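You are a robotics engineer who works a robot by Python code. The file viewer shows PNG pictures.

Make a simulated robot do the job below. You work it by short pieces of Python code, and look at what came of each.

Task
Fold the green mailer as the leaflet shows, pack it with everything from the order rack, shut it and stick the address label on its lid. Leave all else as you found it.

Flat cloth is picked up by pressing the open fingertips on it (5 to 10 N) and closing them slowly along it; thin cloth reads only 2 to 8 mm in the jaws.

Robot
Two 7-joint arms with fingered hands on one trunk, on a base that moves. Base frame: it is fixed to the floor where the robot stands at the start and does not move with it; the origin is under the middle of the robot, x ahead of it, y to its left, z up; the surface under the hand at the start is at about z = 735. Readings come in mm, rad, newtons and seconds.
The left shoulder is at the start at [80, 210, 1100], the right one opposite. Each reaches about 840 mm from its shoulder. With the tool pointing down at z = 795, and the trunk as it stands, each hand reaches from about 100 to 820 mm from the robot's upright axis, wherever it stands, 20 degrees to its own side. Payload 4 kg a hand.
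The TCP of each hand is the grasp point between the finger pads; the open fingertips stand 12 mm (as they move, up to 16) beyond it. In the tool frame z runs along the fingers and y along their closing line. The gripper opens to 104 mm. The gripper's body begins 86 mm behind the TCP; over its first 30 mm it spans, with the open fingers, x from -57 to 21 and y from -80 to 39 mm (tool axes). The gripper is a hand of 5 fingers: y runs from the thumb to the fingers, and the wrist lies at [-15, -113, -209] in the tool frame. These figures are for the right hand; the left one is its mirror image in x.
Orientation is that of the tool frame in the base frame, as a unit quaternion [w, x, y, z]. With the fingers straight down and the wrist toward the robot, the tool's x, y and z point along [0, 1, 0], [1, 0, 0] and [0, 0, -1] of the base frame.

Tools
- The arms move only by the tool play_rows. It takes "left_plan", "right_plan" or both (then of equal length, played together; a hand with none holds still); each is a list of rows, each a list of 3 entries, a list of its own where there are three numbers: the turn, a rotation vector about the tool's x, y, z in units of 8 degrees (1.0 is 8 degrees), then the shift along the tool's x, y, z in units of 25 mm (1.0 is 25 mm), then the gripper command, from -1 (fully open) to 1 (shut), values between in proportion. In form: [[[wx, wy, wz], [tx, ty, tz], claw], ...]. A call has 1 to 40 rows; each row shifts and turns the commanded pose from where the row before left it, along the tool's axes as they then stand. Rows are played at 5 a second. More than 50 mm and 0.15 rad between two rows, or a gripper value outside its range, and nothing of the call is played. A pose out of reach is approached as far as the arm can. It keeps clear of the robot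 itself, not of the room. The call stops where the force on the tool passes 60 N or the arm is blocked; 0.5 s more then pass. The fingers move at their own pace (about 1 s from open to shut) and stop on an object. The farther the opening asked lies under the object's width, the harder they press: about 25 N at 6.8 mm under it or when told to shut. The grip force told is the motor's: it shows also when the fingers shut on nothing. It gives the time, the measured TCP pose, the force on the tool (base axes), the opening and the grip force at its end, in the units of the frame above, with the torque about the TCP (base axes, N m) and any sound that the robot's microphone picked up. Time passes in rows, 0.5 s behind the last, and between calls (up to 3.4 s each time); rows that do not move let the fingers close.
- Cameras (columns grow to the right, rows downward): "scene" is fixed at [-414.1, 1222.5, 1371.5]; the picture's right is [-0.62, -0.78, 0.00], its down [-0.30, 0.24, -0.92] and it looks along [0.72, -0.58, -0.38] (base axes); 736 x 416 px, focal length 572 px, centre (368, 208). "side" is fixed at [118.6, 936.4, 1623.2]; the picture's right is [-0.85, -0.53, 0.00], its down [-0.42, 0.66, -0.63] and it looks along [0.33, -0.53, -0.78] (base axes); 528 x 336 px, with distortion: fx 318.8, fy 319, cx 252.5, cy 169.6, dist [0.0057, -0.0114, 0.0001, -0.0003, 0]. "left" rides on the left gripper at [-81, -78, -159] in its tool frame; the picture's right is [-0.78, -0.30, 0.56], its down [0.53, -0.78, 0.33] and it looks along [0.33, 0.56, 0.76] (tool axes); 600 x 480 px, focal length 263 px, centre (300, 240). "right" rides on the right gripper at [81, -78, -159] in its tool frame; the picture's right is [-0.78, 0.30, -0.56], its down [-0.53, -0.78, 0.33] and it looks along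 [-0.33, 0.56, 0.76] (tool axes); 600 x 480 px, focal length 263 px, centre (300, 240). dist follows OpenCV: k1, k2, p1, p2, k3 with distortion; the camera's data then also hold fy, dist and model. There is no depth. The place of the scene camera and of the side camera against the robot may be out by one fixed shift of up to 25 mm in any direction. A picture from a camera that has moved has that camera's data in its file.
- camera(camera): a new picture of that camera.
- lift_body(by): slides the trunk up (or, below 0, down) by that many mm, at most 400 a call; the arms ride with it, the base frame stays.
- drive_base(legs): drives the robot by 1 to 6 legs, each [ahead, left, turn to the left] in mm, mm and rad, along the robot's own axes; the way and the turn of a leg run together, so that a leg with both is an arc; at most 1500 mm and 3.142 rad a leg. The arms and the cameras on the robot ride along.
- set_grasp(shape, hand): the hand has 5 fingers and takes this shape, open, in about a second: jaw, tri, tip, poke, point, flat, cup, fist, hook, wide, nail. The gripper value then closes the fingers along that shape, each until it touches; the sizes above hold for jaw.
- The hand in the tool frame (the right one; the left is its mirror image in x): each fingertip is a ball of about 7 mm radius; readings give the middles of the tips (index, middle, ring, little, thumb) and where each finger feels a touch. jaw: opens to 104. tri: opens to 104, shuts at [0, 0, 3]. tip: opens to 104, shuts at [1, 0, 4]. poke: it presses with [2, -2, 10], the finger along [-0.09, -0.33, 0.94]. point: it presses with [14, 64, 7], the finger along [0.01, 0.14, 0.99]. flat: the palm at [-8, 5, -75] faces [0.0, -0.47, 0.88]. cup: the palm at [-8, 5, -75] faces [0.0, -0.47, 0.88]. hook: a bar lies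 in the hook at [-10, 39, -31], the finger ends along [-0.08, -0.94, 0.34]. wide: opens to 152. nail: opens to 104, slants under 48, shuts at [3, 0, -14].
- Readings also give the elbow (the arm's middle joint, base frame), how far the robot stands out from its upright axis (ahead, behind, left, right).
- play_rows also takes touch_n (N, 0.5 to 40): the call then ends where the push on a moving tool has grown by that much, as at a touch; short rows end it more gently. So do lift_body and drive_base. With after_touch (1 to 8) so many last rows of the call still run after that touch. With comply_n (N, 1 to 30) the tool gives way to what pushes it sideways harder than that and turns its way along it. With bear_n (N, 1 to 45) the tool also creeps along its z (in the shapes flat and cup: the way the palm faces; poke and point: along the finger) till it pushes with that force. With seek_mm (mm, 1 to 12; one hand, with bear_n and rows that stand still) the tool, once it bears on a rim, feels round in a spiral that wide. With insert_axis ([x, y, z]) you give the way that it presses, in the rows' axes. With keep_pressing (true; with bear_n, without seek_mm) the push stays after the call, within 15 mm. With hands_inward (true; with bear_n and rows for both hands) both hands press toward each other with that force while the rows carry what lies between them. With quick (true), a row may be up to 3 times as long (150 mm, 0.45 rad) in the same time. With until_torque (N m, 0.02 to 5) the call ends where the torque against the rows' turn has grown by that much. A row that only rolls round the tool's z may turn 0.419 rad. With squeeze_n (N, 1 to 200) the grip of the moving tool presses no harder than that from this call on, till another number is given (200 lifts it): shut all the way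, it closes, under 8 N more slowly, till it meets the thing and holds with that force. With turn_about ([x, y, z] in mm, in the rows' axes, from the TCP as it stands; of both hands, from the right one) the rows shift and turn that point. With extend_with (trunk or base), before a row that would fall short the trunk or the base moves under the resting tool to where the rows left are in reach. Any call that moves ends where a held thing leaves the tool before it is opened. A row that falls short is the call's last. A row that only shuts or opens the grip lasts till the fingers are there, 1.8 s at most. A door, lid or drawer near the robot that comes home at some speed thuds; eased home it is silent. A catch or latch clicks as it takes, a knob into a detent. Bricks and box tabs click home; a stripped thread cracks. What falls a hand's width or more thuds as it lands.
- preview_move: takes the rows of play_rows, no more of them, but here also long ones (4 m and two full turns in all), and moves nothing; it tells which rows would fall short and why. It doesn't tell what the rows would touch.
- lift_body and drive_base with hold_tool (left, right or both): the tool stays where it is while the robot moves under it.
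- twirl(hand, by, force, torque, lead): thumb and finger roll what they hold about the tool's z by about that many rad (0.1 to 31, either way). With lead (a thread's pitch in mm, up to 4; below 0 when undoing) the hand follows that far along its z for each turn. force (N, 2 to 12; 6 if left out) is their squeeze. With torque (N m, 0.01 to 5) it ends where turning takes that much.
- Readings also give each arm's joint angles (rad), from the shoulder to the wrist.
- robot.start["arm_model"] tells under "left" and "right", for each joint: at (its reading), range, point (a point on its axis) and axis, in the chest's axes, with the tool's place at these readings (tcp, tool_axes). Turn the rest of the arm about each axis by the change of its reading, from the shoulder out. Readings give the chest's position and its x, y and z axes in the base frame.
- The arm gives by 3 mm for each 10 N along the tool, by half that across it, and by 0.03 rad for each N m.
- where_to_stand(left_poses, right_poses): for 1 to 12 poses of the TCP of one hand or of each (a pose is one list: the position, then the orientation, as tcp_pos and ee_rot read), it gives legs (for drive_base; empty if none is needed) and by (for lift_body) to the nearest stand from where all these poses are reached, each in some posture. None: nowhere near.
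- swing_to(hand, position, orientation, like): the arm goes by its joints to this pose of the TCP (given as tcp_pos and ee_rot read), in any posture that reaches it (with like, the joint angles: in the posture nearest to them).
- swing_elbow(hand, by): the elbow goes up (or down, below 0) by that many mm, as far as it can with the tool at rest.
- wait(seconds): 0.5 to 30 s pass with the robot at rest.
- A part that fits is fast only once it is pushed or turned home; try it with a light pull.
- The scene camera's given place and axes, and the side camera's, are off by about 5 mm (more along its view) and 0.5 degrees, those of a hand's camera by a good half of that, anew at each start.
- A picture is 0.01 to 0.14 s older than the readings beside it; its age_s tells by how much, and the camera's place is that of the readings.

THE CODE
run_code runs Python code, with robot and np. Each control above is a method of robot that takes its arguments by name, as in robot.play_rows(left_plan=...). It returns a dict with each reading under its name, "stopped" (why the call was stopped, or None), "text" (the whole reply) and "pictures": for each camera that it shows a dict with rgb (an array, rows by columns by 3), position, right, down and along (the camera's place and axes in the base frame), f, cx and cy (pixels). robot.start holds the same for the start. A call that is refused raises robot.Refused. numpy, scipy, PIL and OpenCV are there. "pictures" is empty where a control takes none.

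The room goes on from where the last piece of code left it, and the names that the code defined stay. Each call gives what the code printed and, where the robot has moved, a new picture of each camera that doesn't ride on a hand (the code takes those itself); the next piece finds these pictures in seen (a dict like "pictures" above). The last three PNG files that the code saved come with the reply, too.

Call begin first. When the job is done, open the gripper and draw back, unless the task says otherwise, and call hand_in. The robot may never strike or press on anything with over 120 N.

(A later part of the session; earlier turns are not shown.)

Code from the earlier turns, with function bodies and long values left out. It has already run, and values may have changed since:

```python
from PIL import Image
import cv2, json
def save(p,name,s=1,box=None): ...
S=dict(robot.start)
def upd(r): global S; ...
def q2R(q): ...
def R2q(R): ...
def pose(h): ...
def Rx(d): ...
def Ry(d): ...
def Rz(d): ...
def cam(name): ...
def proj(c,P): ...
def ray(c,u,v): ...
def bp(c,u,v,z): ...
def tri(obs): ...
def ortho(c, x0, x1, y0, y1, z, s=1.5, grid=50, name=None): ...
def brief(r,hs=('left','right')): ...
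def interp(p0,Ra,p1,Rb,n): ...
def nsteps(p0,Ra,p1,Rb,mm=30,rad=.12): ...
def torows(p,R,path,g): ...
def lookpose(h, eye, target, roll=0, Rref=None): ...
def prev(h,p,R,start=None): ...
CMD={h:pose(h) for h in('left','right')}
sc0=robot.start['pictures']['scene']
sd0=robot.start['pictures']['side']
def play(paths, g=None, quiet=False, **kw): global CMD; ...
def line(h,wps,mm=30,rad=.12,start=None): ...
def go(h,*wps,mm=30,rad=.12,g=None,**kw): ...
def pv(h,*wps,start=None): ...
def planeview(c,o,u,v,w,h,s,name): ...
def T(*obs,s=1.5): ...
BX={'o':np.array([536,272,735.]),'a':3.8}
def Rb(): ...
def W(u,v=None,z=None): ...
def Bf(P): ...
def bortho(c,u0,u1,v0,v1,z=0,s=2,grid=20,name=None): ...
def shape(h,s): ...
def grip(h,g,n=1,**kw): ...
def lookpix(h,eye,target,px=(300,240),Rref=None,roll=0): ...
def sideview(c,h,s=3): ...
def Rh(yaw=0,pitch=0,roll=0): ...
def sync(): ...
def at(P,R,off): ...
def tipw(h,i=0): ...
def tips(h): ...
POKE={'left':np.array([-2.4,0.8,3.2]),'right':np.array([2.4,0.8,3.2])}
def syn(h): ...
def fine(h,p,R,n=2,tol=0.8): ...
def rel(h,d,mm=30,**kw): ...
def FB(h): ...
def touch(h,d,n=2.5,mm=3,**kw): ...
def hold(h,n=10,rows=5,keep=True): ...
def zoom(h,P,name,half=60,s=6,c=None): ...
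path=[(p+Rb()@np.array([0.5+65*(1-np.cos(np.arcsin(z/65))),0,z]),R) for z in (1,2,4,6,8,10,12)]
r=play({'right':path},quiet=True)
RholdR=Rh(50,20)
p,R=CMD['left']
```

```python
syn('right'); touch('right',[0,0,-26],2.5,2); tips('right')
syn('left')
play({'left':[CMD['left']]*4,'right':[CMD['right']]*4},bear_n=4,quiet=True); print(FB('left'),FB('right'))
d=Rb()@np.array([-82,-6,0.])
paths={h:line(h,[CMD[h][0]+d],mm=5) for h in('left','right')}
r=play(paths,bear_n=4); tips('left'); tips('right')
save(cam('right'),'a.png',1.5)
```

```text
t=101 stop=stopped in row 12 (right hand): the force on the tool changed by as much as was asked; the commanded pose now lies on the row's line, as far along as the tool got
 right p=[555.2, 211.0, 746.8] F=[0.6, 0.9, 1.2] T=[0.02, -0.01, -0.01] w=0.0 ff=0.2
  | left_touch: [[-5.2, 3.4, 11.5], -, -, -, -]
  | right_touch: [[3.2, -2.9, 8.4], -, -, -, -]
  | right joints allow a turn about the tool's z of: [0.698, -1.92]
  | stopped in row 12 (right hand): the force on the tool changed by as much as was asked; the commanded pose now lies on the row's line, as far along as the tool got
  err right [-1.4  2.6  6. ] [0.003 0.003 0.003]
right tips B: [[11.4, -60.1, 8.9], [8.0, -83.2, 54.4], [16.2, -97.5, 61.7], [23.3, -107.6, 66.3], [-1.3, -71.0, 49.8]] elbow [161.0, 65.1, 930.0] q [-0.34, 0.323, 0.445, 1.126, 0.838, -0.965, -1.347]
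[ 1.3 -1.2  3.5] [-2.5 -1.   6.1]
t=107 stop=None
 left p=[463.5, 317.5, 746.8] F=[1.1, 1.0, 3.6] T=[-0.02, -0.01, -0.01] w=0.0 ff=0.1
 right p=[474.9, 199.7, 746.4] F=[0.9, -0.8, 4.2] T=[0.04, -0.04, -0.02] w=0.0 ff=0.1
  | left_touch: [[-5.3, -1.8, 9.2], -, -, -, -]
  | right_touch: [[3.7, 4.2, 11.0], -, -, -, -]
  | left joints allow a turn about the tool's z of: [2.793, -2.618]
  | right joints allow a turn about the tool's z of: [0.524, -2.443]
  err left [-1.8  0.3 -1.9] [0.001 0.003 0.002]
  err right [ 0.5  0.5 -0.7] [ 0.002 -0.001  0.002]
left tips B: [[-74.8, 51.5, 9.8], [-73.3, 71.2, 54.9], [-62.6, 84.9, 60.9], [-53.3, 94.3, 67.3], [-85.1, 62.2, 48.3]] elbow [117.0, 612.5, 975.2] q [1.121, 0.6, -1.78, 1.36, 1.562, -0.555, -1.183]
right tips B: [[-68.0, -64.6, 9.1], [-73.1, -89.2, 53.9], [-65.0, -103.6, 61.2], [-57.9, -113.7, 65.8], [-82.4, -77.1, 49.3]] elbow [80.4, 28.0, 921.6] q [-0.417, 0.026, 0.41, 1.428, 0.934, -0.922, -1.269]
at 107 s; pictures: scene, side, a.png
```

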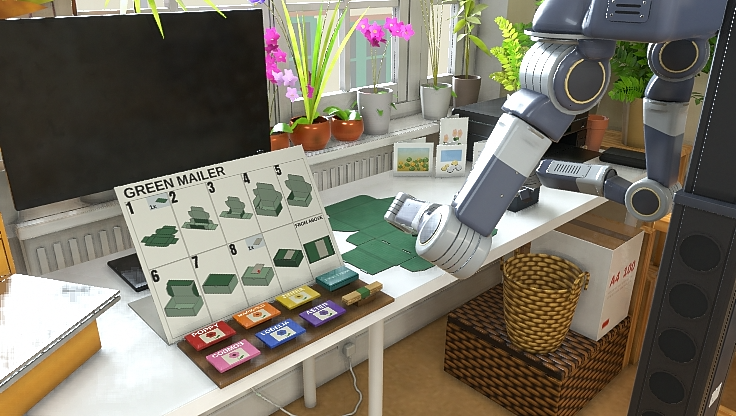

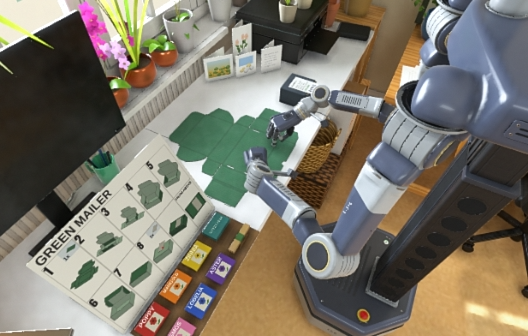

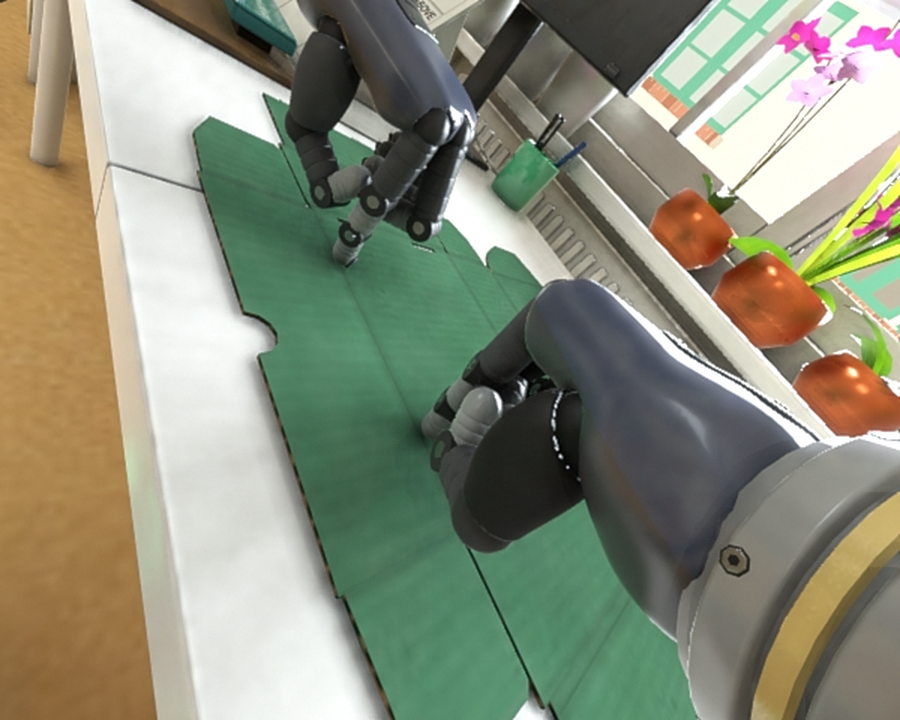

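```python
def both(wl,wr,mm=30,rad=.12,**kw):
    pl=line('left',wl,mm,rad); pr=line('right',wr,mm,rad)
    n=max(len(pl),len(pr))
    def rs(h,w,n0,pth):
        if len(pth)==n or len(w)>1: return pth
        return interp(*CMD[h],*pth[-1],n)
    return play({'left':rs('left',wl,n,pl),'right':rs('right',wr,n,pr)},**kw)
sync()
both([CMD['left'][0]+[0,60,60]],[CMD['right'][0]+[0,-60,60]],quiet=True)
shape('left','point'); shape('right','point'); print(S['left_fingertips'],S['right_fingertips'])
PT={'left':np.array([-13.5,58.8,2.8]),'right':np.array([13.5,58.8,2.8])}
RL=Rh(-50,18); RR=Rh(50,18)
sync()
both([at(W(10,55,25),RL,PT['left'])],[at(W(10,-60,25),RR,PT['right'])])
tips('left'); tips('right')
c=cam('right'); save(c,'a.png',1.5); bortho(c,-200,160,-180,280,3,2,name='b.png')
```

```text
[[-13.2, 62.3, 0.3], [10.1, -7.2, -57.2], [25.3, -9.9, -63.2], [37.6, -10.3, -67.6], [-18.3, 31.4, -26.8]] [[13.6, 64.4, -0.1], [-10.3, -8.0, -51.7], [-24.4, -10.0, -58.9], [-38.6, -11.0, -59.9], [17.8, 32.7, -25.6]]
t=112 stop=None
 left p=[513.0, 378.0, 747.5] F=[0.3, -0.2, 0.3] T=[0.03, 0.0, 0.03] w=96.0 ff=0.0
 right p=[527.0, 158.3, 743.3] F=[0.0, -0.6, -0.1] T=[-0.03, 0.0, -0.04] w=0.0 ff=0.2
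  | left joints allow a turn about the tool's z of: [2.443, -0.175]
  | right joints allow a turn about the tool's z of: [0.698, -2.269]
  err left [-1.3  0.   3. ] [ 0.005  0.    -0.001]
  err right [-1.8 -0.8 -1.2] [-0.005  0.001 -0.002]
left tips B: [[10.6, 53.2, 31.2], [-25.4, 132.3, 64.8], [-16.6, 145.5, 69.7], [-8.3, 154.7, 73.8], [-17.6, 78.8, 47.6]] elbow [133.7, 619.9, 987.9] q [1.063, 0.668, -1.674, 1.271, 1.531, -0.522, -1.045]
right tips B: [[9.7, -57.8, 27.6], [-26.4, -137.5, 60.8], [-17.3, -149.8, 64.5], [-9.7, -159.6, 69.0], [-18.8, -84.6, 43.5]] elbow [140.0, 49.7, 923.9] q [-0.283, 0.23, 0.487, 1.251, 0.826, -1.087, -1.361]
at 112 s; pictures: scene, side, a.png, b.png
```

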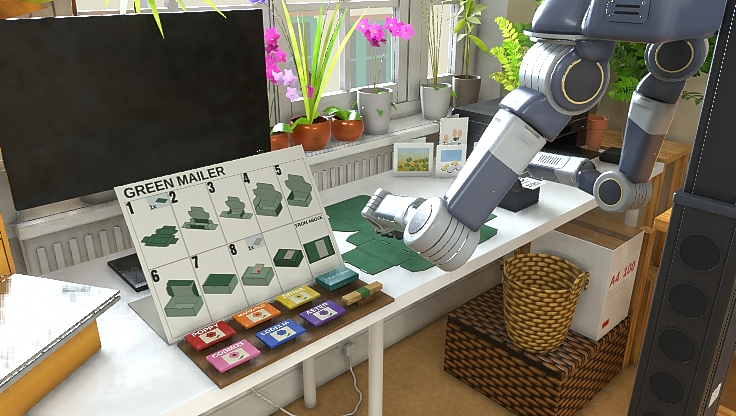

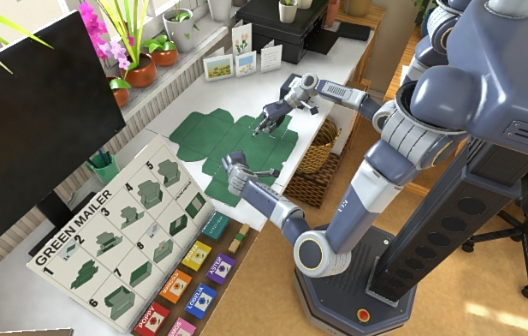

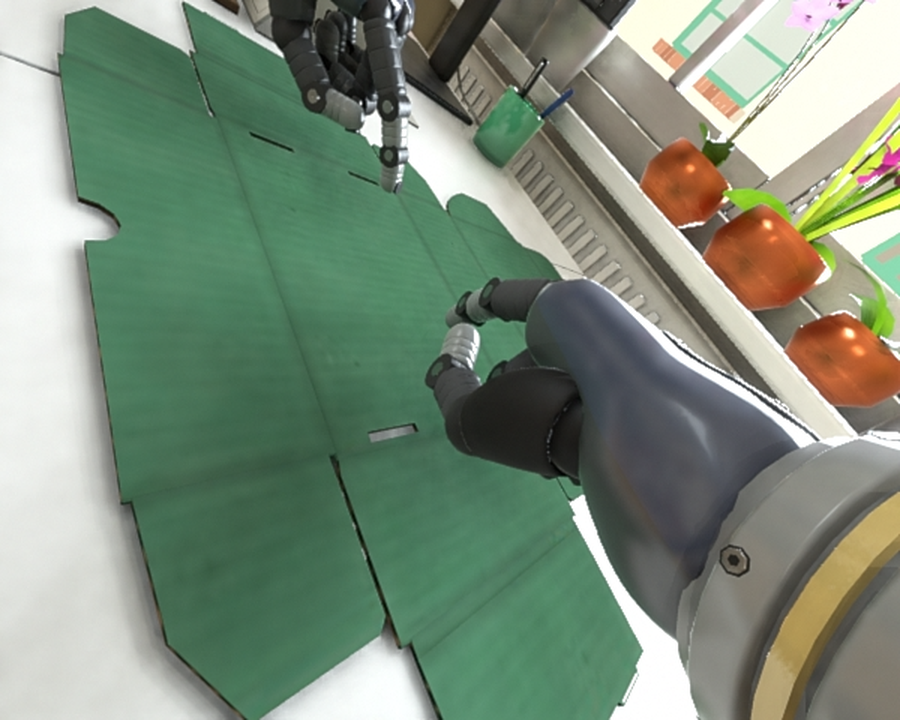

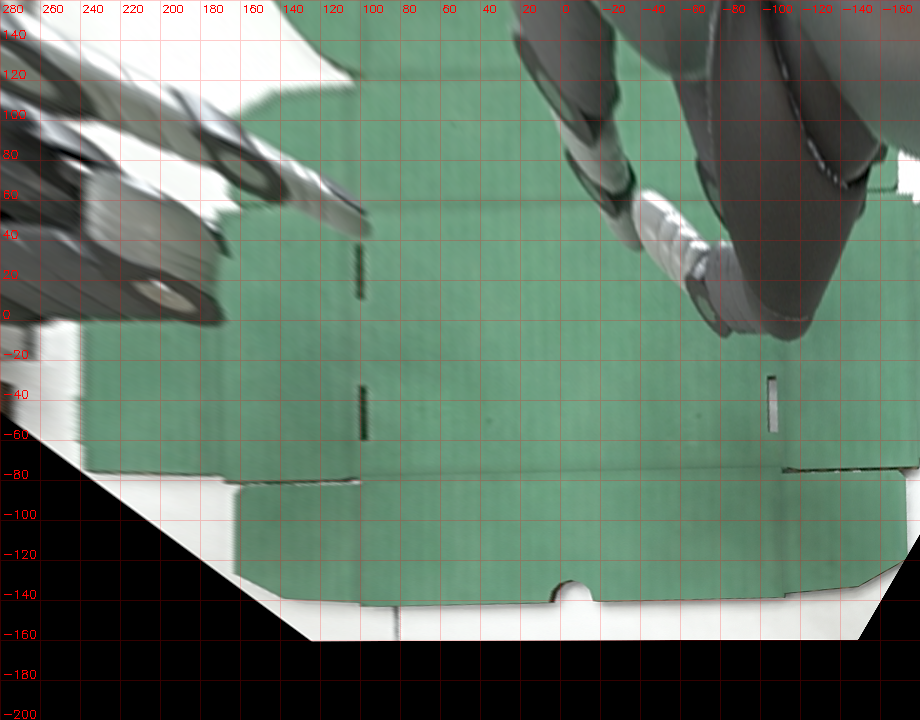

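```python
for h in('left','right'):
    syn(h); touch(h,[0,0,-30],2,2); tips(h)
sync()
play({'left':[CMD['left']]*4,'right':[CMD['right']]*4},bear_n=4,quiet=True); print(FB('left'),FB('right'))
d=Rb()@np.array([-30,0,0.])
paths={h:line(h,[CMD[h][0]+d],mm=4) for h in('left','right')}
r=play(paths,bear_n=4); tips('left'); tips('right')
c=cam('right'); bortho(c,-200,160,-180,280,3,2,name='b.png')
```

```text
t=116 stop=stopped in row 15 (left hand): the force on the tool changed by as much as was asked; the commanded pose now lies on the row's line, as far along as the tool got
 left p=[514.9, 378.6, 722.7] F=[0.1, -0.3, 2.4] T=[-0.09, -0.08, 0.03] w=0.0 ff=0.1
  | left_touch: [[-14.4, 62.3, 5.4], -, -, -, -]
  | left joints allow a turn about the tool's z of: [2.269, -0.175]
  | stopped in row 15 (left hand): the force on the tool changed by as much as was asked; the commanded pose now lies on the row's line, as far along as the tool got
  err left [1.9 0.6 5.2] [-0.003  0.001 -0.   ]
left tips B: [[12.7, 52.4, 7.0], [-23.4, 132.9, 39.9], [-14.6, 146.1, 44.8], [-6.3, 155.3, 48.9], [-15.6, 79.4, 22.8]] elbow [130.3, 609.6, 977.5] q [1.026, 0.621, -1.634, 1.178, 1.606, -0.515, -1.183]
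t=118 stop=stopped in row 12 (right hand): the force on the tool changed by as much as was asked; the commanded pose now lies on the row's line, as far along as the tool got
 right p=[528.3, 158.0, 724.2] F=[0.4, -0.1, 1.2] T=[0.09, -0.07, 0.0] w=0.0 ff=0.1
  | left_touch: [[-14.3, 61.0, 6.1], -, -, -, -]
  | right_touch: [[14.4, 60.7, 5.6], -, -, -, -]
  | right joints allow a turn about the tool's z of: [0.698, -2.094]
  | stopped in row 12 (right hand): the force on the tool changed by as much as was asked; the commanded pose now lies on the row's line, as far along as the tool got
  err right [ 1.  -0.5 11.1] [ 0.002 -0.    -0.002]
right tips B: [[11.1, -58.3, 8.7], [-25.2, -138.0, 41.7], [-16.1, -150.3, 45.3], [-8.6, -160.1, 49.8], [-17.5, -85.1, 24.5]] elbow [142.1, 50.0, 923.0] q [-0.274, 0.237, 0.489, 1.175, 0.855, -1.049, -1.428]
[-2.6  2.7  3.3] [-0.4 -0.5  3. ]
t=122 stop=None
 left p=[486.8, 374.0, 721.0] F=[2.3, 0.1, 7.0] T=[-0.36, -0.17, 0.15] w=0.2 ff=0.1
 right p=[500.5, 160.0, 721.7] F=[1.5, 0.3, 5.4] T=[0.34, -0.13, -0.11] w=0.0 ff=0.0
  | left_touch: [[-13.2, 64.2, 2.9], -, -, -, -]
  | right_touch: [[12.8, 63.8, 4.5], -, -, -, -]
  | left joints allow a turn about the tool's z of: [2.618, -0.175]
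  | right joints allow a turn about the tool's z of: [0.524, -2.269]
  err left [ 1.9 -0.5 -2. ] [-0.009 -0.007  0.007]
  err right [ 2.7  1.6 -1.9] [ 0.007 -0.004 -0.004]
left tips B: [[-13.9, 50.4, 7.5], [-52.5, 130.9, 37.8], [-43.8, 144.2, 42.6], [-35.6, 153.5, 46.6], [-44.1, 77.2, 21.5]] elbow [102.9, 604.7, 969.5] q [1.18, 0.564, -1.731, 1.262, 1.548, -0.51, -1.185]
right tips B: [[-16.1, -53.6, 8.4], [-53.2, -134.7, 38.9], [-44.2, -147.1, 42.4], [-36.7, -157.0, 46.8], [-45.2, -81.6, 22.3]] elbow [108.0, 39.9, 921.6] q [-0.307, 0.136, 0.478, 1.26, 0.916, -1.018, -1.417]
at 122 s; pictures: scene, side, b.png
```

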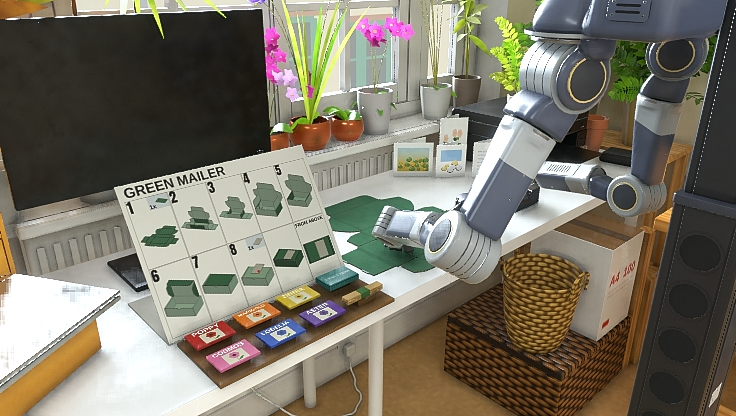

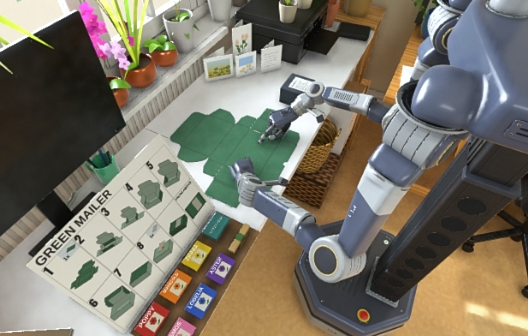

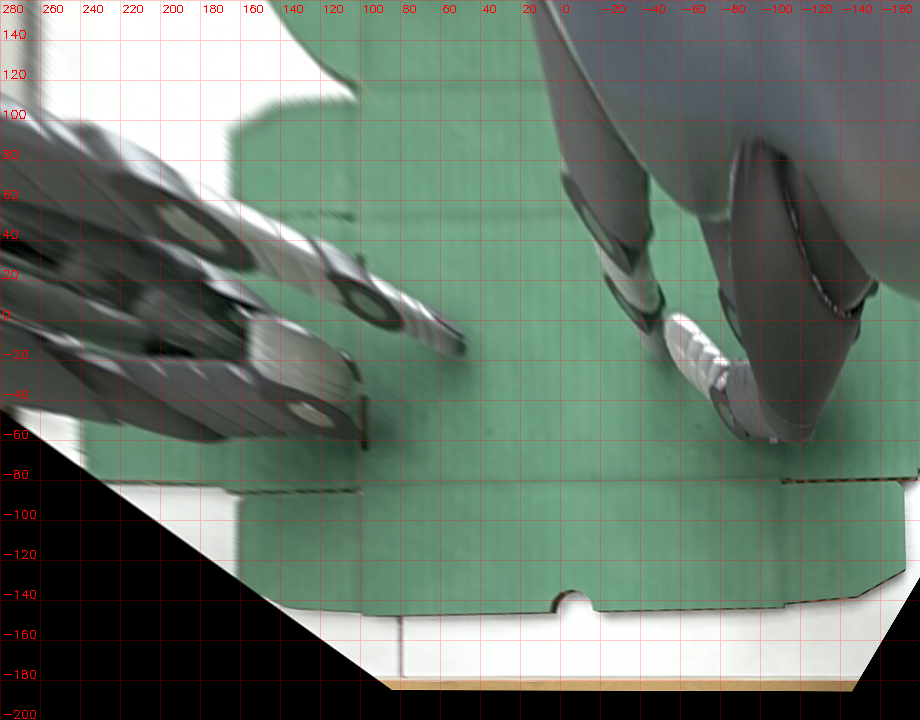

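```python
sync()
both([CMD['left'][0]+[0,0,40],at(W(60,140,90),Rh(-15,0),PT['left'])],[CMD['right'][0]+[0,0,40],at(W(60,-140,90),Rh(15,0),PT['right'])],quiet=True)
BX['o'][2]=736.
TAB={'o':BX['o'].copy(),'a':BX['a']}
ANG=dict(f=0,b=0,l=0,t=0,efl=0,efr=0,ebl=0,ebr=0,wl=0,wr=0,sl=0,sr=0,pl=0,pr=0,il=0,ir=0)
def H(Rm,t):
    M=np.eye(4); M[:3,:3]=Rm; M[:3,3]=t; return M
def hinge(pos,dirdeg,ang): # child frame: x away from the hinge, z inner normal
    return H(Rz(dirdeg)@Ry(-ang),pos)
def frames(A=None):
    A={**ANG,**(A or {})}; F={'base':H(np.eye(3),[0,0,1.])}
    F['f']=F['base']@hinge([-66.7,0,0],180,A['f']); F['b']=F['base']@hinge([66.7,0,0],0,A['b'])
    F['l']=F['b']@hinge([65,0,0],0,A['l']); F['t']=F['l']@hinge([129.5,0,0],0,A['t'])
    for n,s in(('l',1),('r',-1)):
        F['ef'+n]=F['f']@hinge([0,-s*105.3,0],-s*90,A['ef'+n]); F['eb'+n]=F['b']@hinge([0,s*105.3,0],s*90,A['eb'+n])
        F['w'+n]=F['l']@hinge([0,s*98,0],s*90,A['w'+n])
        F['s'+n]=F['base']@hinge([0,s*108,0],s*90,A['s'+n]); F['p'+n]=F['s'+n]@hinge([66,0,0],0,A['p'+n]); F['i'+n]=F['p'+n]@hinge([6,0,0],0,A['i'+n])
    return F
ear=np.array([[0,3],[59,3],[62,6],[62,47],[37,61],[0,63]]); wing=np.array([[0,3],[12,6],[25,15],[40,33],[55,58],[55,104],[0,123]])
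POLY={'base':[[-66.7,-108],[66.7,-108],[66.7,108],[-66.7,108]],
 'f':[[0,-105.3],[65,-105.3],[65,-11],[58,-8],[55,0],[58,8],[65,11],[65,105.3],[0,105.3]],'b':[[0,-105.3],[65,-105.3],[65,105.3],[0,105.3]],
 'l':[[0,-98],[129.5,-98],[129.5,98],[0,98]],'t':[[0,-92],[40,-92],[53,-87],[58,-74],[58,74],[53,87],[40,92],[0,92]],
 'efl':ear,'efr':ear*[1,-1],'ebl':ear*[1,-1],'ebr':ear,'wl':wing*[1,-1],'wr':wing}
for n in'lr':
    POLY['s'+n]=[[0,-68],[66,-68],[66,68],[0,68]]; POLY['p'+n]=[[0,-64],[6,-64],[6,64],[0,64]]; POLY['i'+n]=[[0,-63.5],[63,-61],[63,61],[0,63.5]]
def pp(name,a,b,n=0,A=None): # point on a panel, box frame
    return (frames(A)[name]@np.array([a,b,n,1.]))[:3]
def polys(A=None):
    F=frames(A); out={}
    for k,pl in POLY.items():
        q=np.array(pl,float); q=np.c_[q,np.zeros(len(q)),np.ones(len(q))]; out[k]=(q@F[k].T)[:,:3]
    for i,(su,sv) in enumerate([(1,1),(1,-1),(-1,1),(-1,-1)]):
        out['slot%d'%i]=np.array([[21*su,99*sv,2],[49*su,99*sv,2],[49*su,104*sv,2],[21*su,104*sv,2.]])
    return out
def over(c,name,s=2,A=None,box=None,gam=.75,only=None,pts=None):
    im=cv2.resize(np.ascontiguousarray(c['rgb']),None,fx=s,fy=s,interpolation=cv2.INTER_CUBIC); im=(255*(im/255.)**gam).astype(np.uint8)
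    ov=im.copy()
    for k,P in polys(A).items():
        if only is not None and k not in only: continue
        P=np.vstack([P,P[:1]])
        for a,b in zip(P[:-1],P[1:]):
            uv=proj(c,W(np.linspace(a,b,6)))*s
            for x,y in zip(uv[:-1],uv[1:]):
                if max(abs(x).max(),abs(y).max())<8000: cv2.line(ov,tuple((x*8-4).astype(int).tolist()),tuple((y*8-4).astype(int).tolist()),(255,40,200),1,cv2.LINE_AA,3)
    im=cv2.addWeighted(ov,.6,im,.4,0)
    for P in (pts if pts is not None else []):
        u,v=proj(c,P)*s
        if abs(u)<8000: cv2.circle(im,(int(u),int(v)),3,(255,255,0),-1)
    if box: im=im[int(box[1]*s):int(box[3]*s),int(box[0]*s):int(box[2]*s)]
    if name: Image.fromarray(im).save(name)
    return im
BX['o']=W(-14,-3,0); BX['a']+=0.8
cl=cam('left'); cr=cam('right'); over(cl,'a.png'); over(cr,'b.png')
```

```text
at 125 s; pictures: scene, side, a.png, b.png
```

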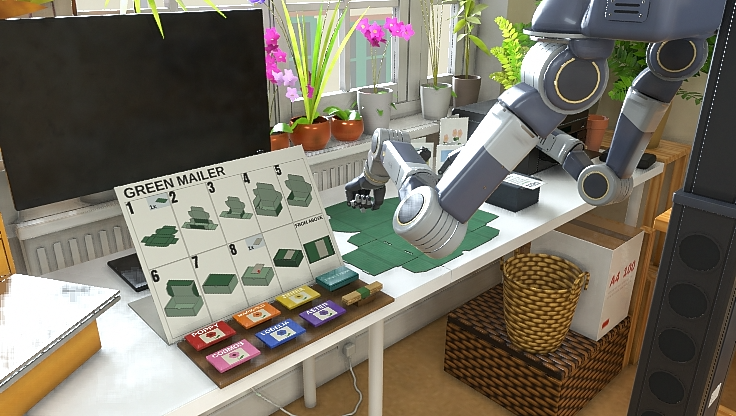

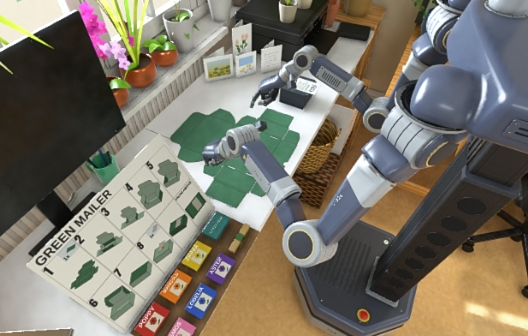

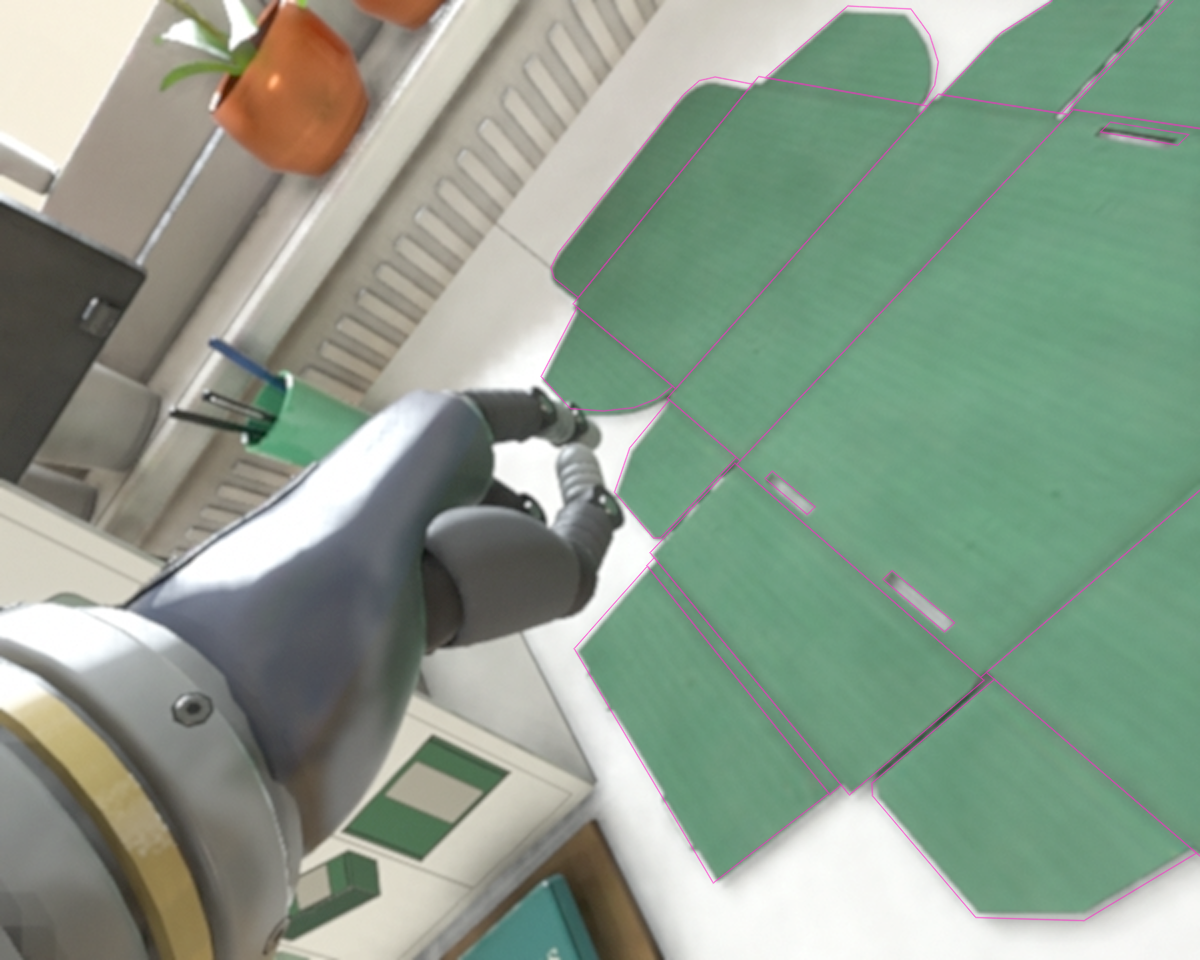

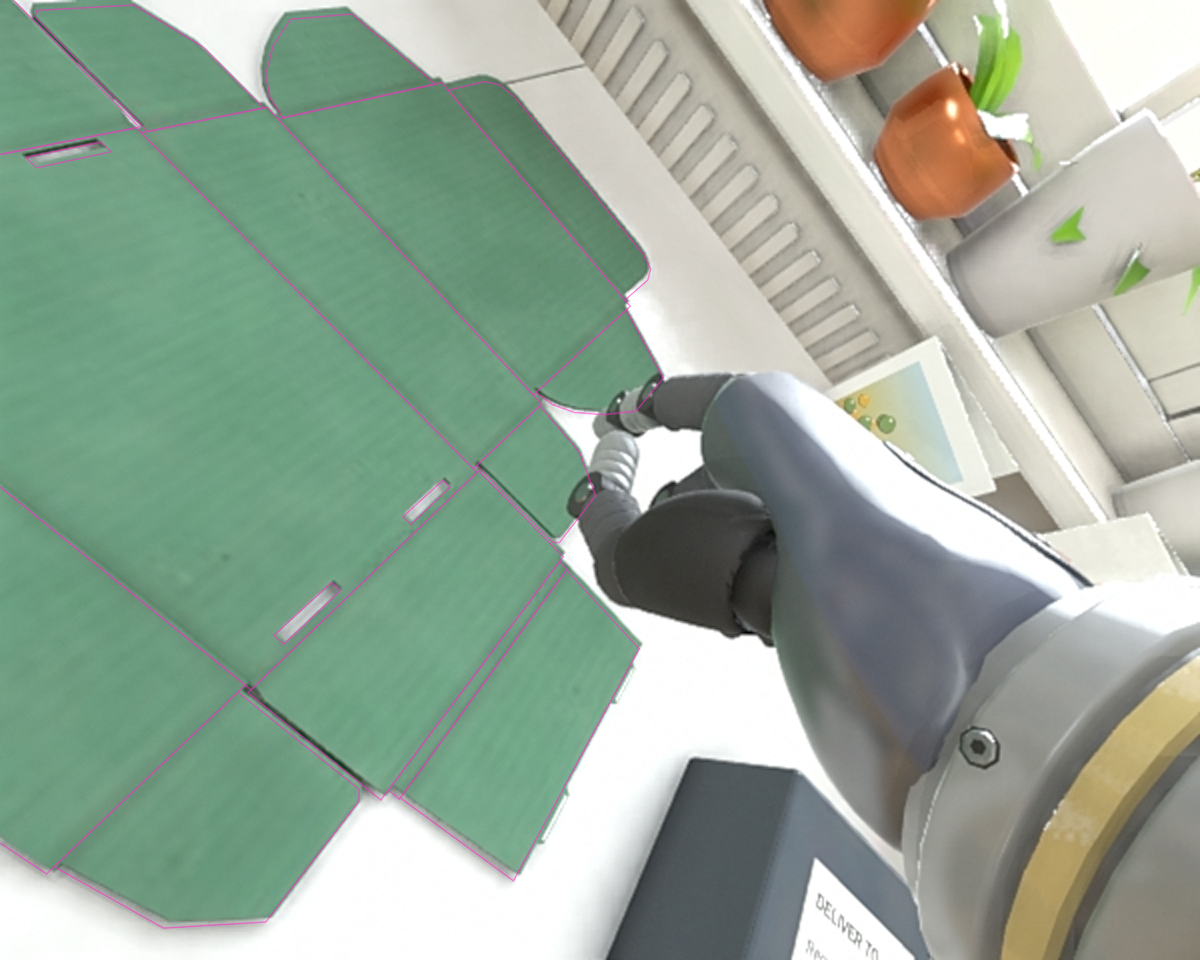

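```python
RL=Rh(-15,0); RR=Rh(15,0)
sync()
both([at(W(143,136,22),RL,PT['left'])],[at(W(143,-136,22),RR,PT['right'])],quiet=True)
for h,s,Rm in(('left',1,RL),('right',-1,RR)):
    PT[h]=np.array(S[h+'_fingertips'][0]); fine(h,*at(W(143,136*s,18),Rm,PT[h]),tol=1.2)
    touch(h,[0,0,-18],1.5,2); tips(h)
sync()
d=Rz(TAB['a'])@np.array([-30,0,0.])
paths={h:line(h,[CMD[h][0]+d],mm=4) for h in('left','right')}
r=play(paths,bear_n=2.5); tips('left'); tips('right')
c=cam('right'); bortho(c,-200,200,-200,200,2,2,name='b.png')
```

```text
t=129 stop=stopped in row 9 (left hand): the force on the tool changed by as much as was asked; the commanded pose now lies on the row's line, as far along as the tool got
 left p=[596.8, 441.5, 741.0] F=[-0.5, 0.2, 0.1] T=[-0.02, -0.08, 0.01] w=0.2 ff=0.1
  | left_touch: [[-14.2, 63.5, 5.4], -, -, -, -]
  | left joints allow a turn about the tool's z of: [1.222, -1.745]
  | stopped in row 9 (left hand): the force on the tool changed by as much as was asked; the commanded pose now lies on the row's line, as far along as the tool got
  err left [-0.2  0.2  4.2] [0. 0. 0.]
left tips B: [[144.2, 137.1, 4.1], [82.8, 178.2, 62.3], [84.2, 193.5, 68.4], [87.2, 205.4, 72.9], [112.2, 140.7, 31.5]] elbow [209.0, 588.2, 999.1] q [0.642, 0.756, -1.318, 1.066, 0.595, -0.735, 0.234]
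t=134 stop=stopped in row 9 (right hand): the force on the tool changed by as much as was asked; the commanded pose now lies on the row's line, as far along as the tool got
 right p=[624.0, 109.7, 741.0] F=[0.2, 0.1, 0.4] T=[0.03, -0.06, 0.02] w=0.0 ff=0.0
  | left_touch: [[-14.4, 61.6, 6.5], -, -, -, -]
  | right_touch: [[13.7, 63.2, 6.6], -, -, -, -]
  | right joints allow a turn about the tool's z of: [1.745, -1.047]
  | stopped in row 9 (right hand): the force on the tool changed by as much as was asked; the commanded pose now lies on the row's line, as far along as the tool got
  err right [-0.4  0.2  3.3] [ 0.    -0.003 -0.   ]
right tips B: [[145.0, -135.0, 5.4], [82.5, -177.4, 62.3], [84.2, -192.3, 66.8], [86.3, -204.3, 71.9], [111.8, -139.9, 32.5]] elbow [215.5, 73.6, 955.4] q [-0.257, 0.524, 0.426, 1.016, 0.094, -0.904, -0.506]
t=136 stop=None
 left p=[568.8, 437.3, 739.9] F=[2.1, 0.4, 3.9] T=[-0.11, -0.22, 0.02] w=0.0 ff=0.1
 right p=[596.0, 108.5, 737.9] F=[1.5, 0.2, 3.3] T=[0.15, -0.24, -0.08] w=95.9 ff=0.1
  | left_touch: [[-15.4, 63.7, 5.5], -, -, -, -]
  | right_touch: [[14.7, 64.5, 4.9], -, -, -, -]
  | left joints allow a turn about the tool's z of: [1.396, -2.094]
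  | right joints allow a turn about the tool's z of: [1.92, -1.396]
  err left [ 1.6 -2.  -1.5] [-0.001 -0.008  0.003]
  err right [ 1.9  0.8 -3.1] [ 0.004 -0.001 -0.004]
left tips B: [[115.2, 134.6, 4.4], [54.0, 176.3, 61.1], [55.4, 191.7, 67.2], [58.2, 203.6, 71.7], [83.8, 138.9, 30.7]] elbow [182.5, 588.7, 983.1] q [0.749, 0.674, -1.354, 1.192, 0.508, -0.768, 0.25]
right tips B: [[115.5, -134.8, 2.1], [54.4, -176.5, 59.2], [56.0, -191.6, 63.6], [58.0, -203.6, 68.6], [83.8, -139.1, 29.5]] elbow [189.0, 67.6, 938.5] q [-0.291, 0.421, 0.426, 1.147, 0.12, -0.932, -0.482]
at 136 s; pictures: scene, side, b.png
```

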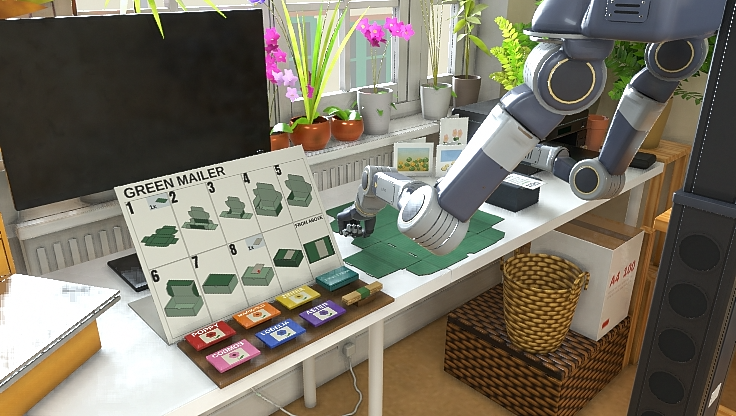

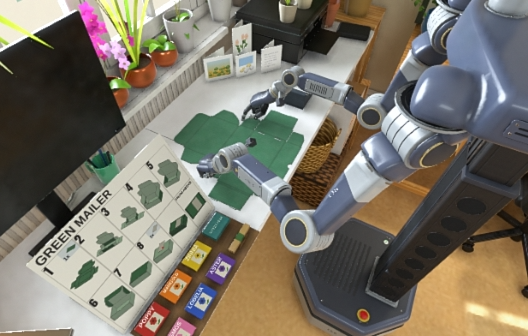

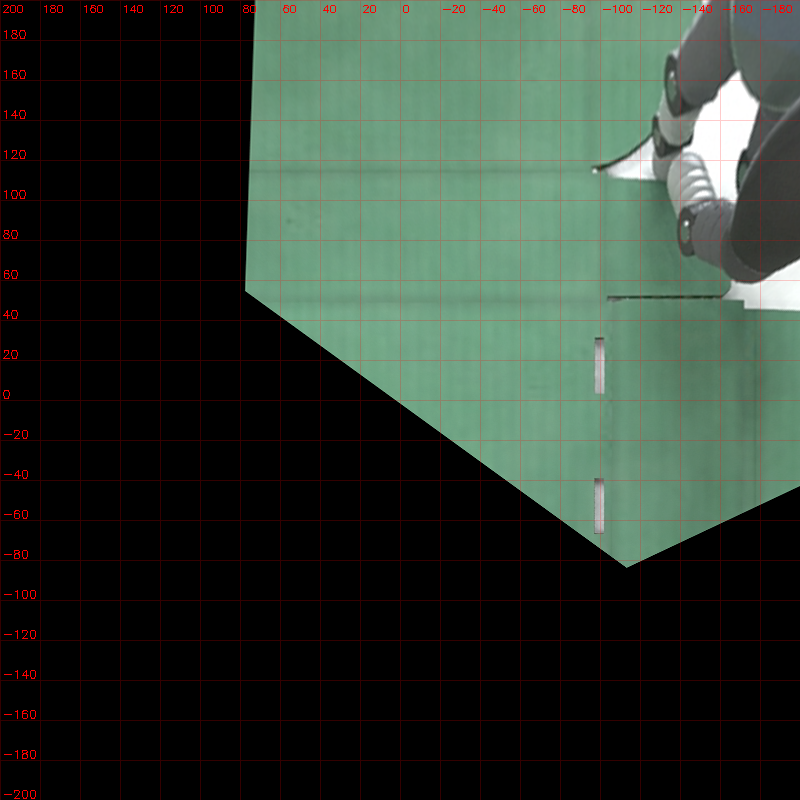

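```python
d=Rz(TAB['a'])@np.array([-52,0,0.])
paths={h:line(h,[CMD[h][0]+d],mm=5) for h in('left','right')}
r=play(paths,bear_n=2.0,quiet=True); tips('left'); tips('right')
both([CMD['left'][0]+[4,0,0],CMD['left'][0]+[4,0,70]],[CMD['right'][0]+[4,0,0],CMD['right'][0]+[4,0,70]],quiet=True)
BX['o']=W(-69,1,0)
both([at(W(20,130,100),RL,PT['left'])],[at(W(20,-130,100),RR,PT['right'])],quiet=True)
cl=cam('left'); cr=cam('right'); over(cl,'a.png'); over(cr,'b.png')
```

```text
left tips B: [[62.2, 136.9, 5.2], [0.7, 178.7, 62.4], [2.1, 194.1, 68.4], [4.9, 206.0, 72.8], [30.7, 141.1, 32.2]] elbow [124.4, 581.1, 956.2] q [0.991, 0.52, -1.461, 1.405, 0.382, -0.838, 0.215]
right tips B: [[62.8, -135.5, 5.1], [1.8, -177.3, 62.4], [3.5, -192.3, 66.8], [5.5, -204.3, 71.8], [31.2, -139.9, 32.7]] elbow [140.4, 51.5, 924.9] q [-0.346, 0.241, 0.417, 1.363, 0.161, -0.972, -0.424]
at 142 s; pictures: scene, side, a.png, b.png
```

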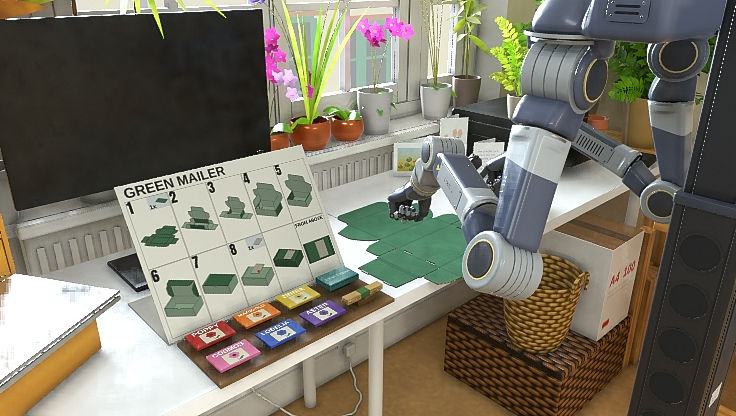

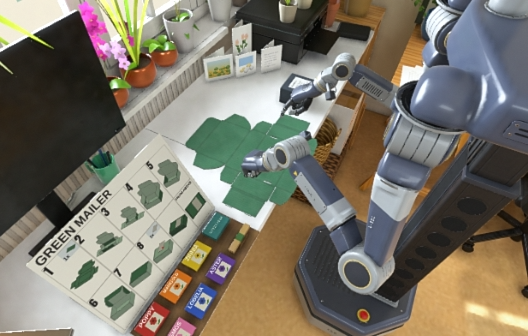

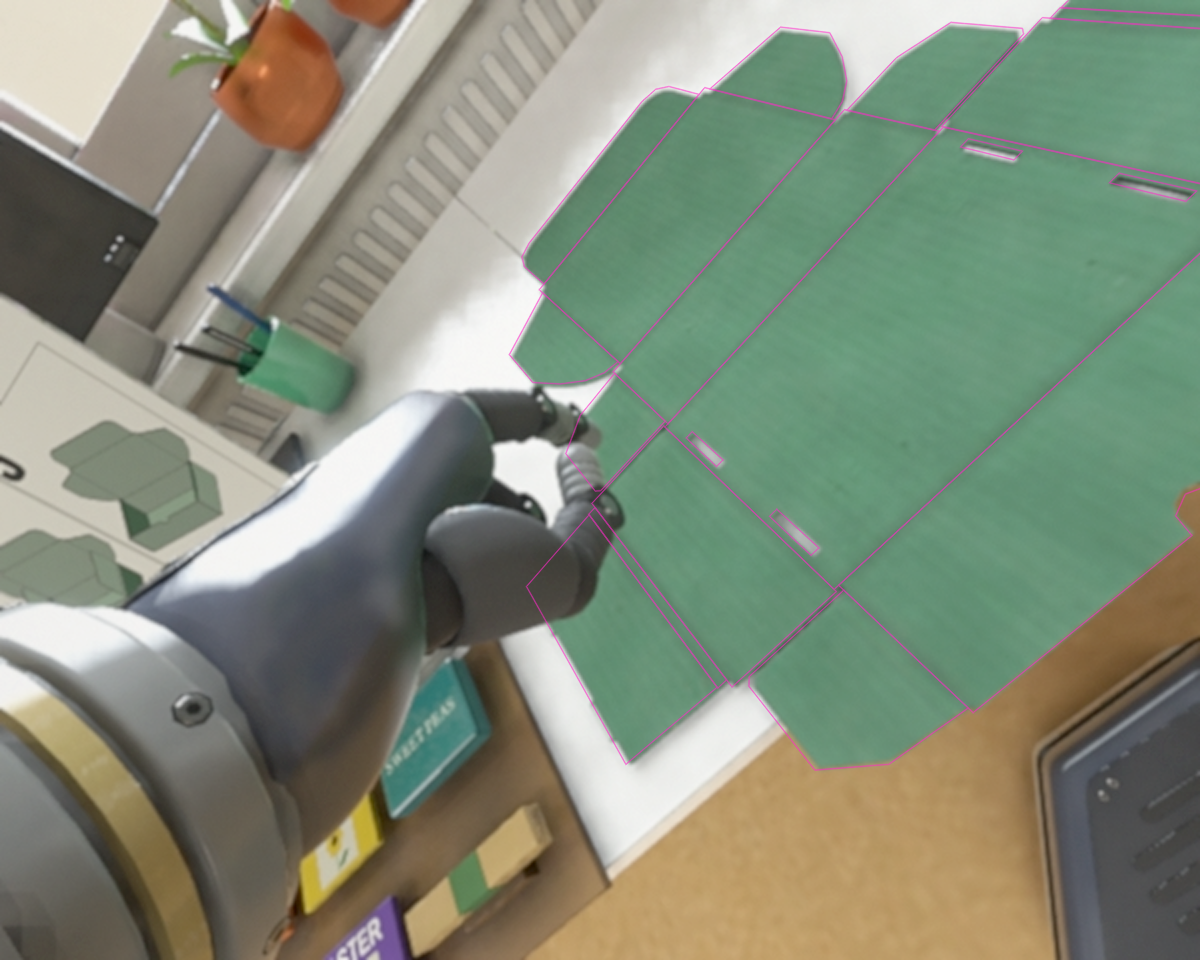

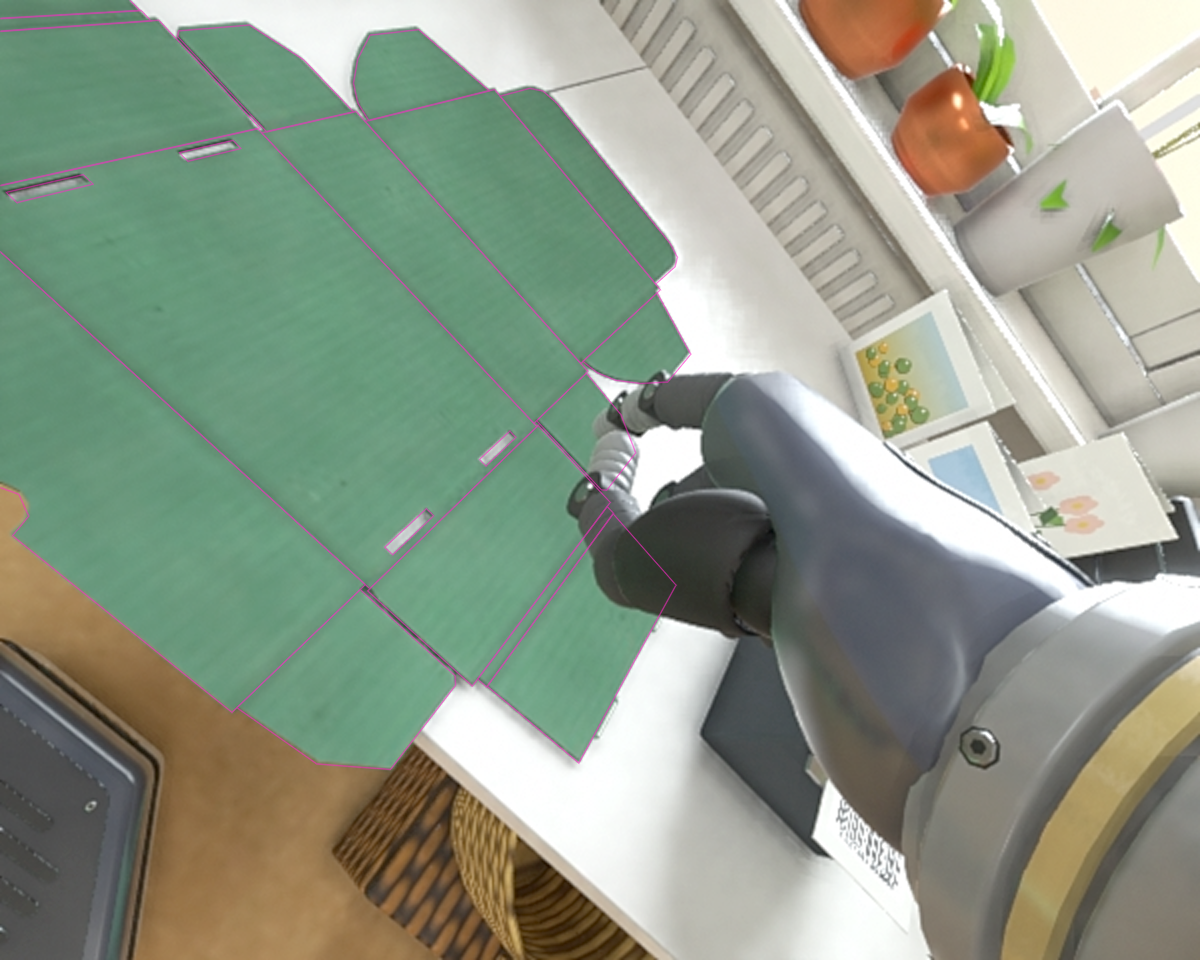

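```python
r=upd(robot.drive_base(legs=[[-70,15,0]])); sync(); print(S['robot x, y, heading'])
shape('left','poke'); shape('right','flat')
FL={'right':np.array([-10.4,106.2,-19.2]),'left':np.array([10.4,106.2,-19.2])}
print(S['right_fingertips'])
Rhold=Rh(-60,20)
go('left',at(W(10,55,60),Rhold,POKE['left']),at(W(10,55,20),Rhold,POKE['left']),quiet=True)
syn('left'); touch('left',[0,0,-20],2,2); hold('left',12)
def arcpts(name,a,b,n,angs,key=None,A=None):
    return [pp(name,a,b,n,{**(A or {}),(key or name):t}) for t in angs]
Rf=Rh(5,10)
pts=arcpts('f',48,40,-9,range(0,121,10)); print(np.round(pts,0).tolist())
pv('right',at(W(-160,-40,100),Rf,FL['right']),at(W(-160,-40,-15),Rf,FL['right']),*[at(W(q),Rf,FL['right']) for q in pts[::3]])
```

```text
[-69.0, 240.1, 0.057]
[[12.1, 94.4, -22.3], [-10.6, 101.5, -15.6], [-31.6, 92.7, -18.6], [-56.5, 65.1, -26.3], [43.6, 56.1, -47.3]]
t=150 stop=stopped in row 9 (left hand): the force on the tool changed by as much as was asked; the commanded pose now lies on the row's line, as far along as the tool got
 left p=[460.2, 321.9, 746.6] F=[-1.2, 0.3, -0.2] T=[-0.02, -0.01, 0.03] w=0.0 ff=0.1
  | left joints allow a turn about the tool's z of: [2.094, -0.175]
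  | stopped in row 9 (left hand): the force on the tool changed by as much as was asked; the commanded pose now lies on the row's line, as far along as the tool got
  err left [-1.6 -0.5  8.5] [0. 0. 0.]
hold left [-0.7  1.5 13.7] [10.3 53.9  9.2] None
[[-115.0, -40.0, -8.0], [-116.0, -40.0, 0.0], [-115.0, -40.0, 9.0], [-113.0, -40.0, 17.0], [-109.0, -40.0, 25.0], [-104.0, -40.0, 32.0], [-98.0, -40.0, 38.0], [-92.0, -40.0, 43.0], [-84.0, -40.0, 47.0], [-76.0, -40.0, 49.0], [-67.0, -40.0, 50.0], [-59.0, -40.0, 49.0], [-50.0, -40.0, 47.0]]
11 every row is in reach
at 152 s; pictures: scene, side
```

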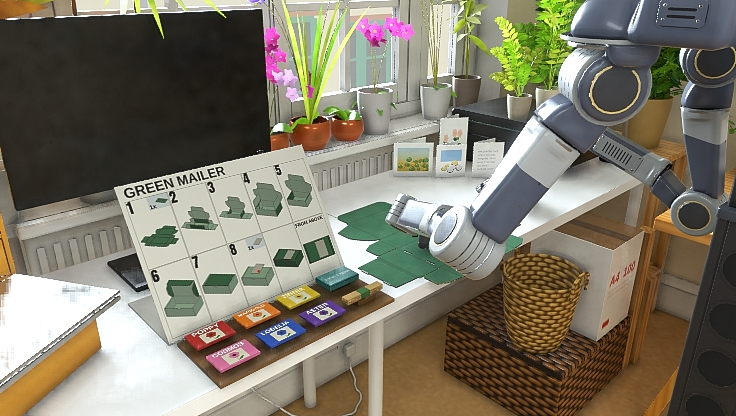

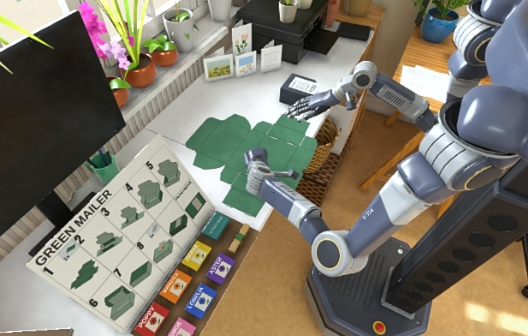

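```python
print('wood desk corners',bp(sd0,402,66,740),bp(sd0,386,110,740), bp(sc0,655,218,740))
syn('right'); print(S['right_fingertips'],S['right_elbow'])
go('right',at(W(-160,-45,90),Rf,FL['right']),at(W(-160,-45,-20),Rf,FL['right']))
FL['right']=np.array(S['right_fingertips'][1])
fine('right',*at(W(-118,-45,-20),Rf,FL['right']),tol=1.5)
tips('right')
over(cam('right'),'b.png',1.5)
```

```text
wood desk corners [ 227.46963707 -585.88012384  740.        ] [ 193.59639084 -230.73792287  740.        ] [ 223.72836126 -307.82936832  740.        ]
[[11.7, 95.4, -23.7], [-10.2, 105.6, -19.0], [-32.4, 96.8, -23.9], [-55.2, 76.2, -35.5], [39.9, 56.7, -46.8]] [-13.0, 24.2, 923.3]
t=155 stop=None
 right p=[195.0, 199.9, 681.6] F=[1.1, 0.9, -0.4] T=[0.0, -0.03, -0.05] w=0.0 ff=0.1
  | left_touch: [[-4.6, 3.8, 11.1], -, -, -, -]
  | right joints allow a turn about the tool's z of: [1.571, -1.222]
  err right [-2.4  0.6  2.9] [-0.004 -0.001 -0.003]
right tips B: [[-131.6, -23.0, -16.2], [-120.7, -45.4, -19.9], [-126.6, -67.5, -17.0], [-146.7, -92.2, -9.1], [-176.6, 0.5, -1.5]] elbow [-114.9, -33.5, 962.8] q [-0.356, -0.471, -0.316, 1.625, -0.951, -0.599, 1.126]
at 157 s; pictures: scene, side, b.png
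```

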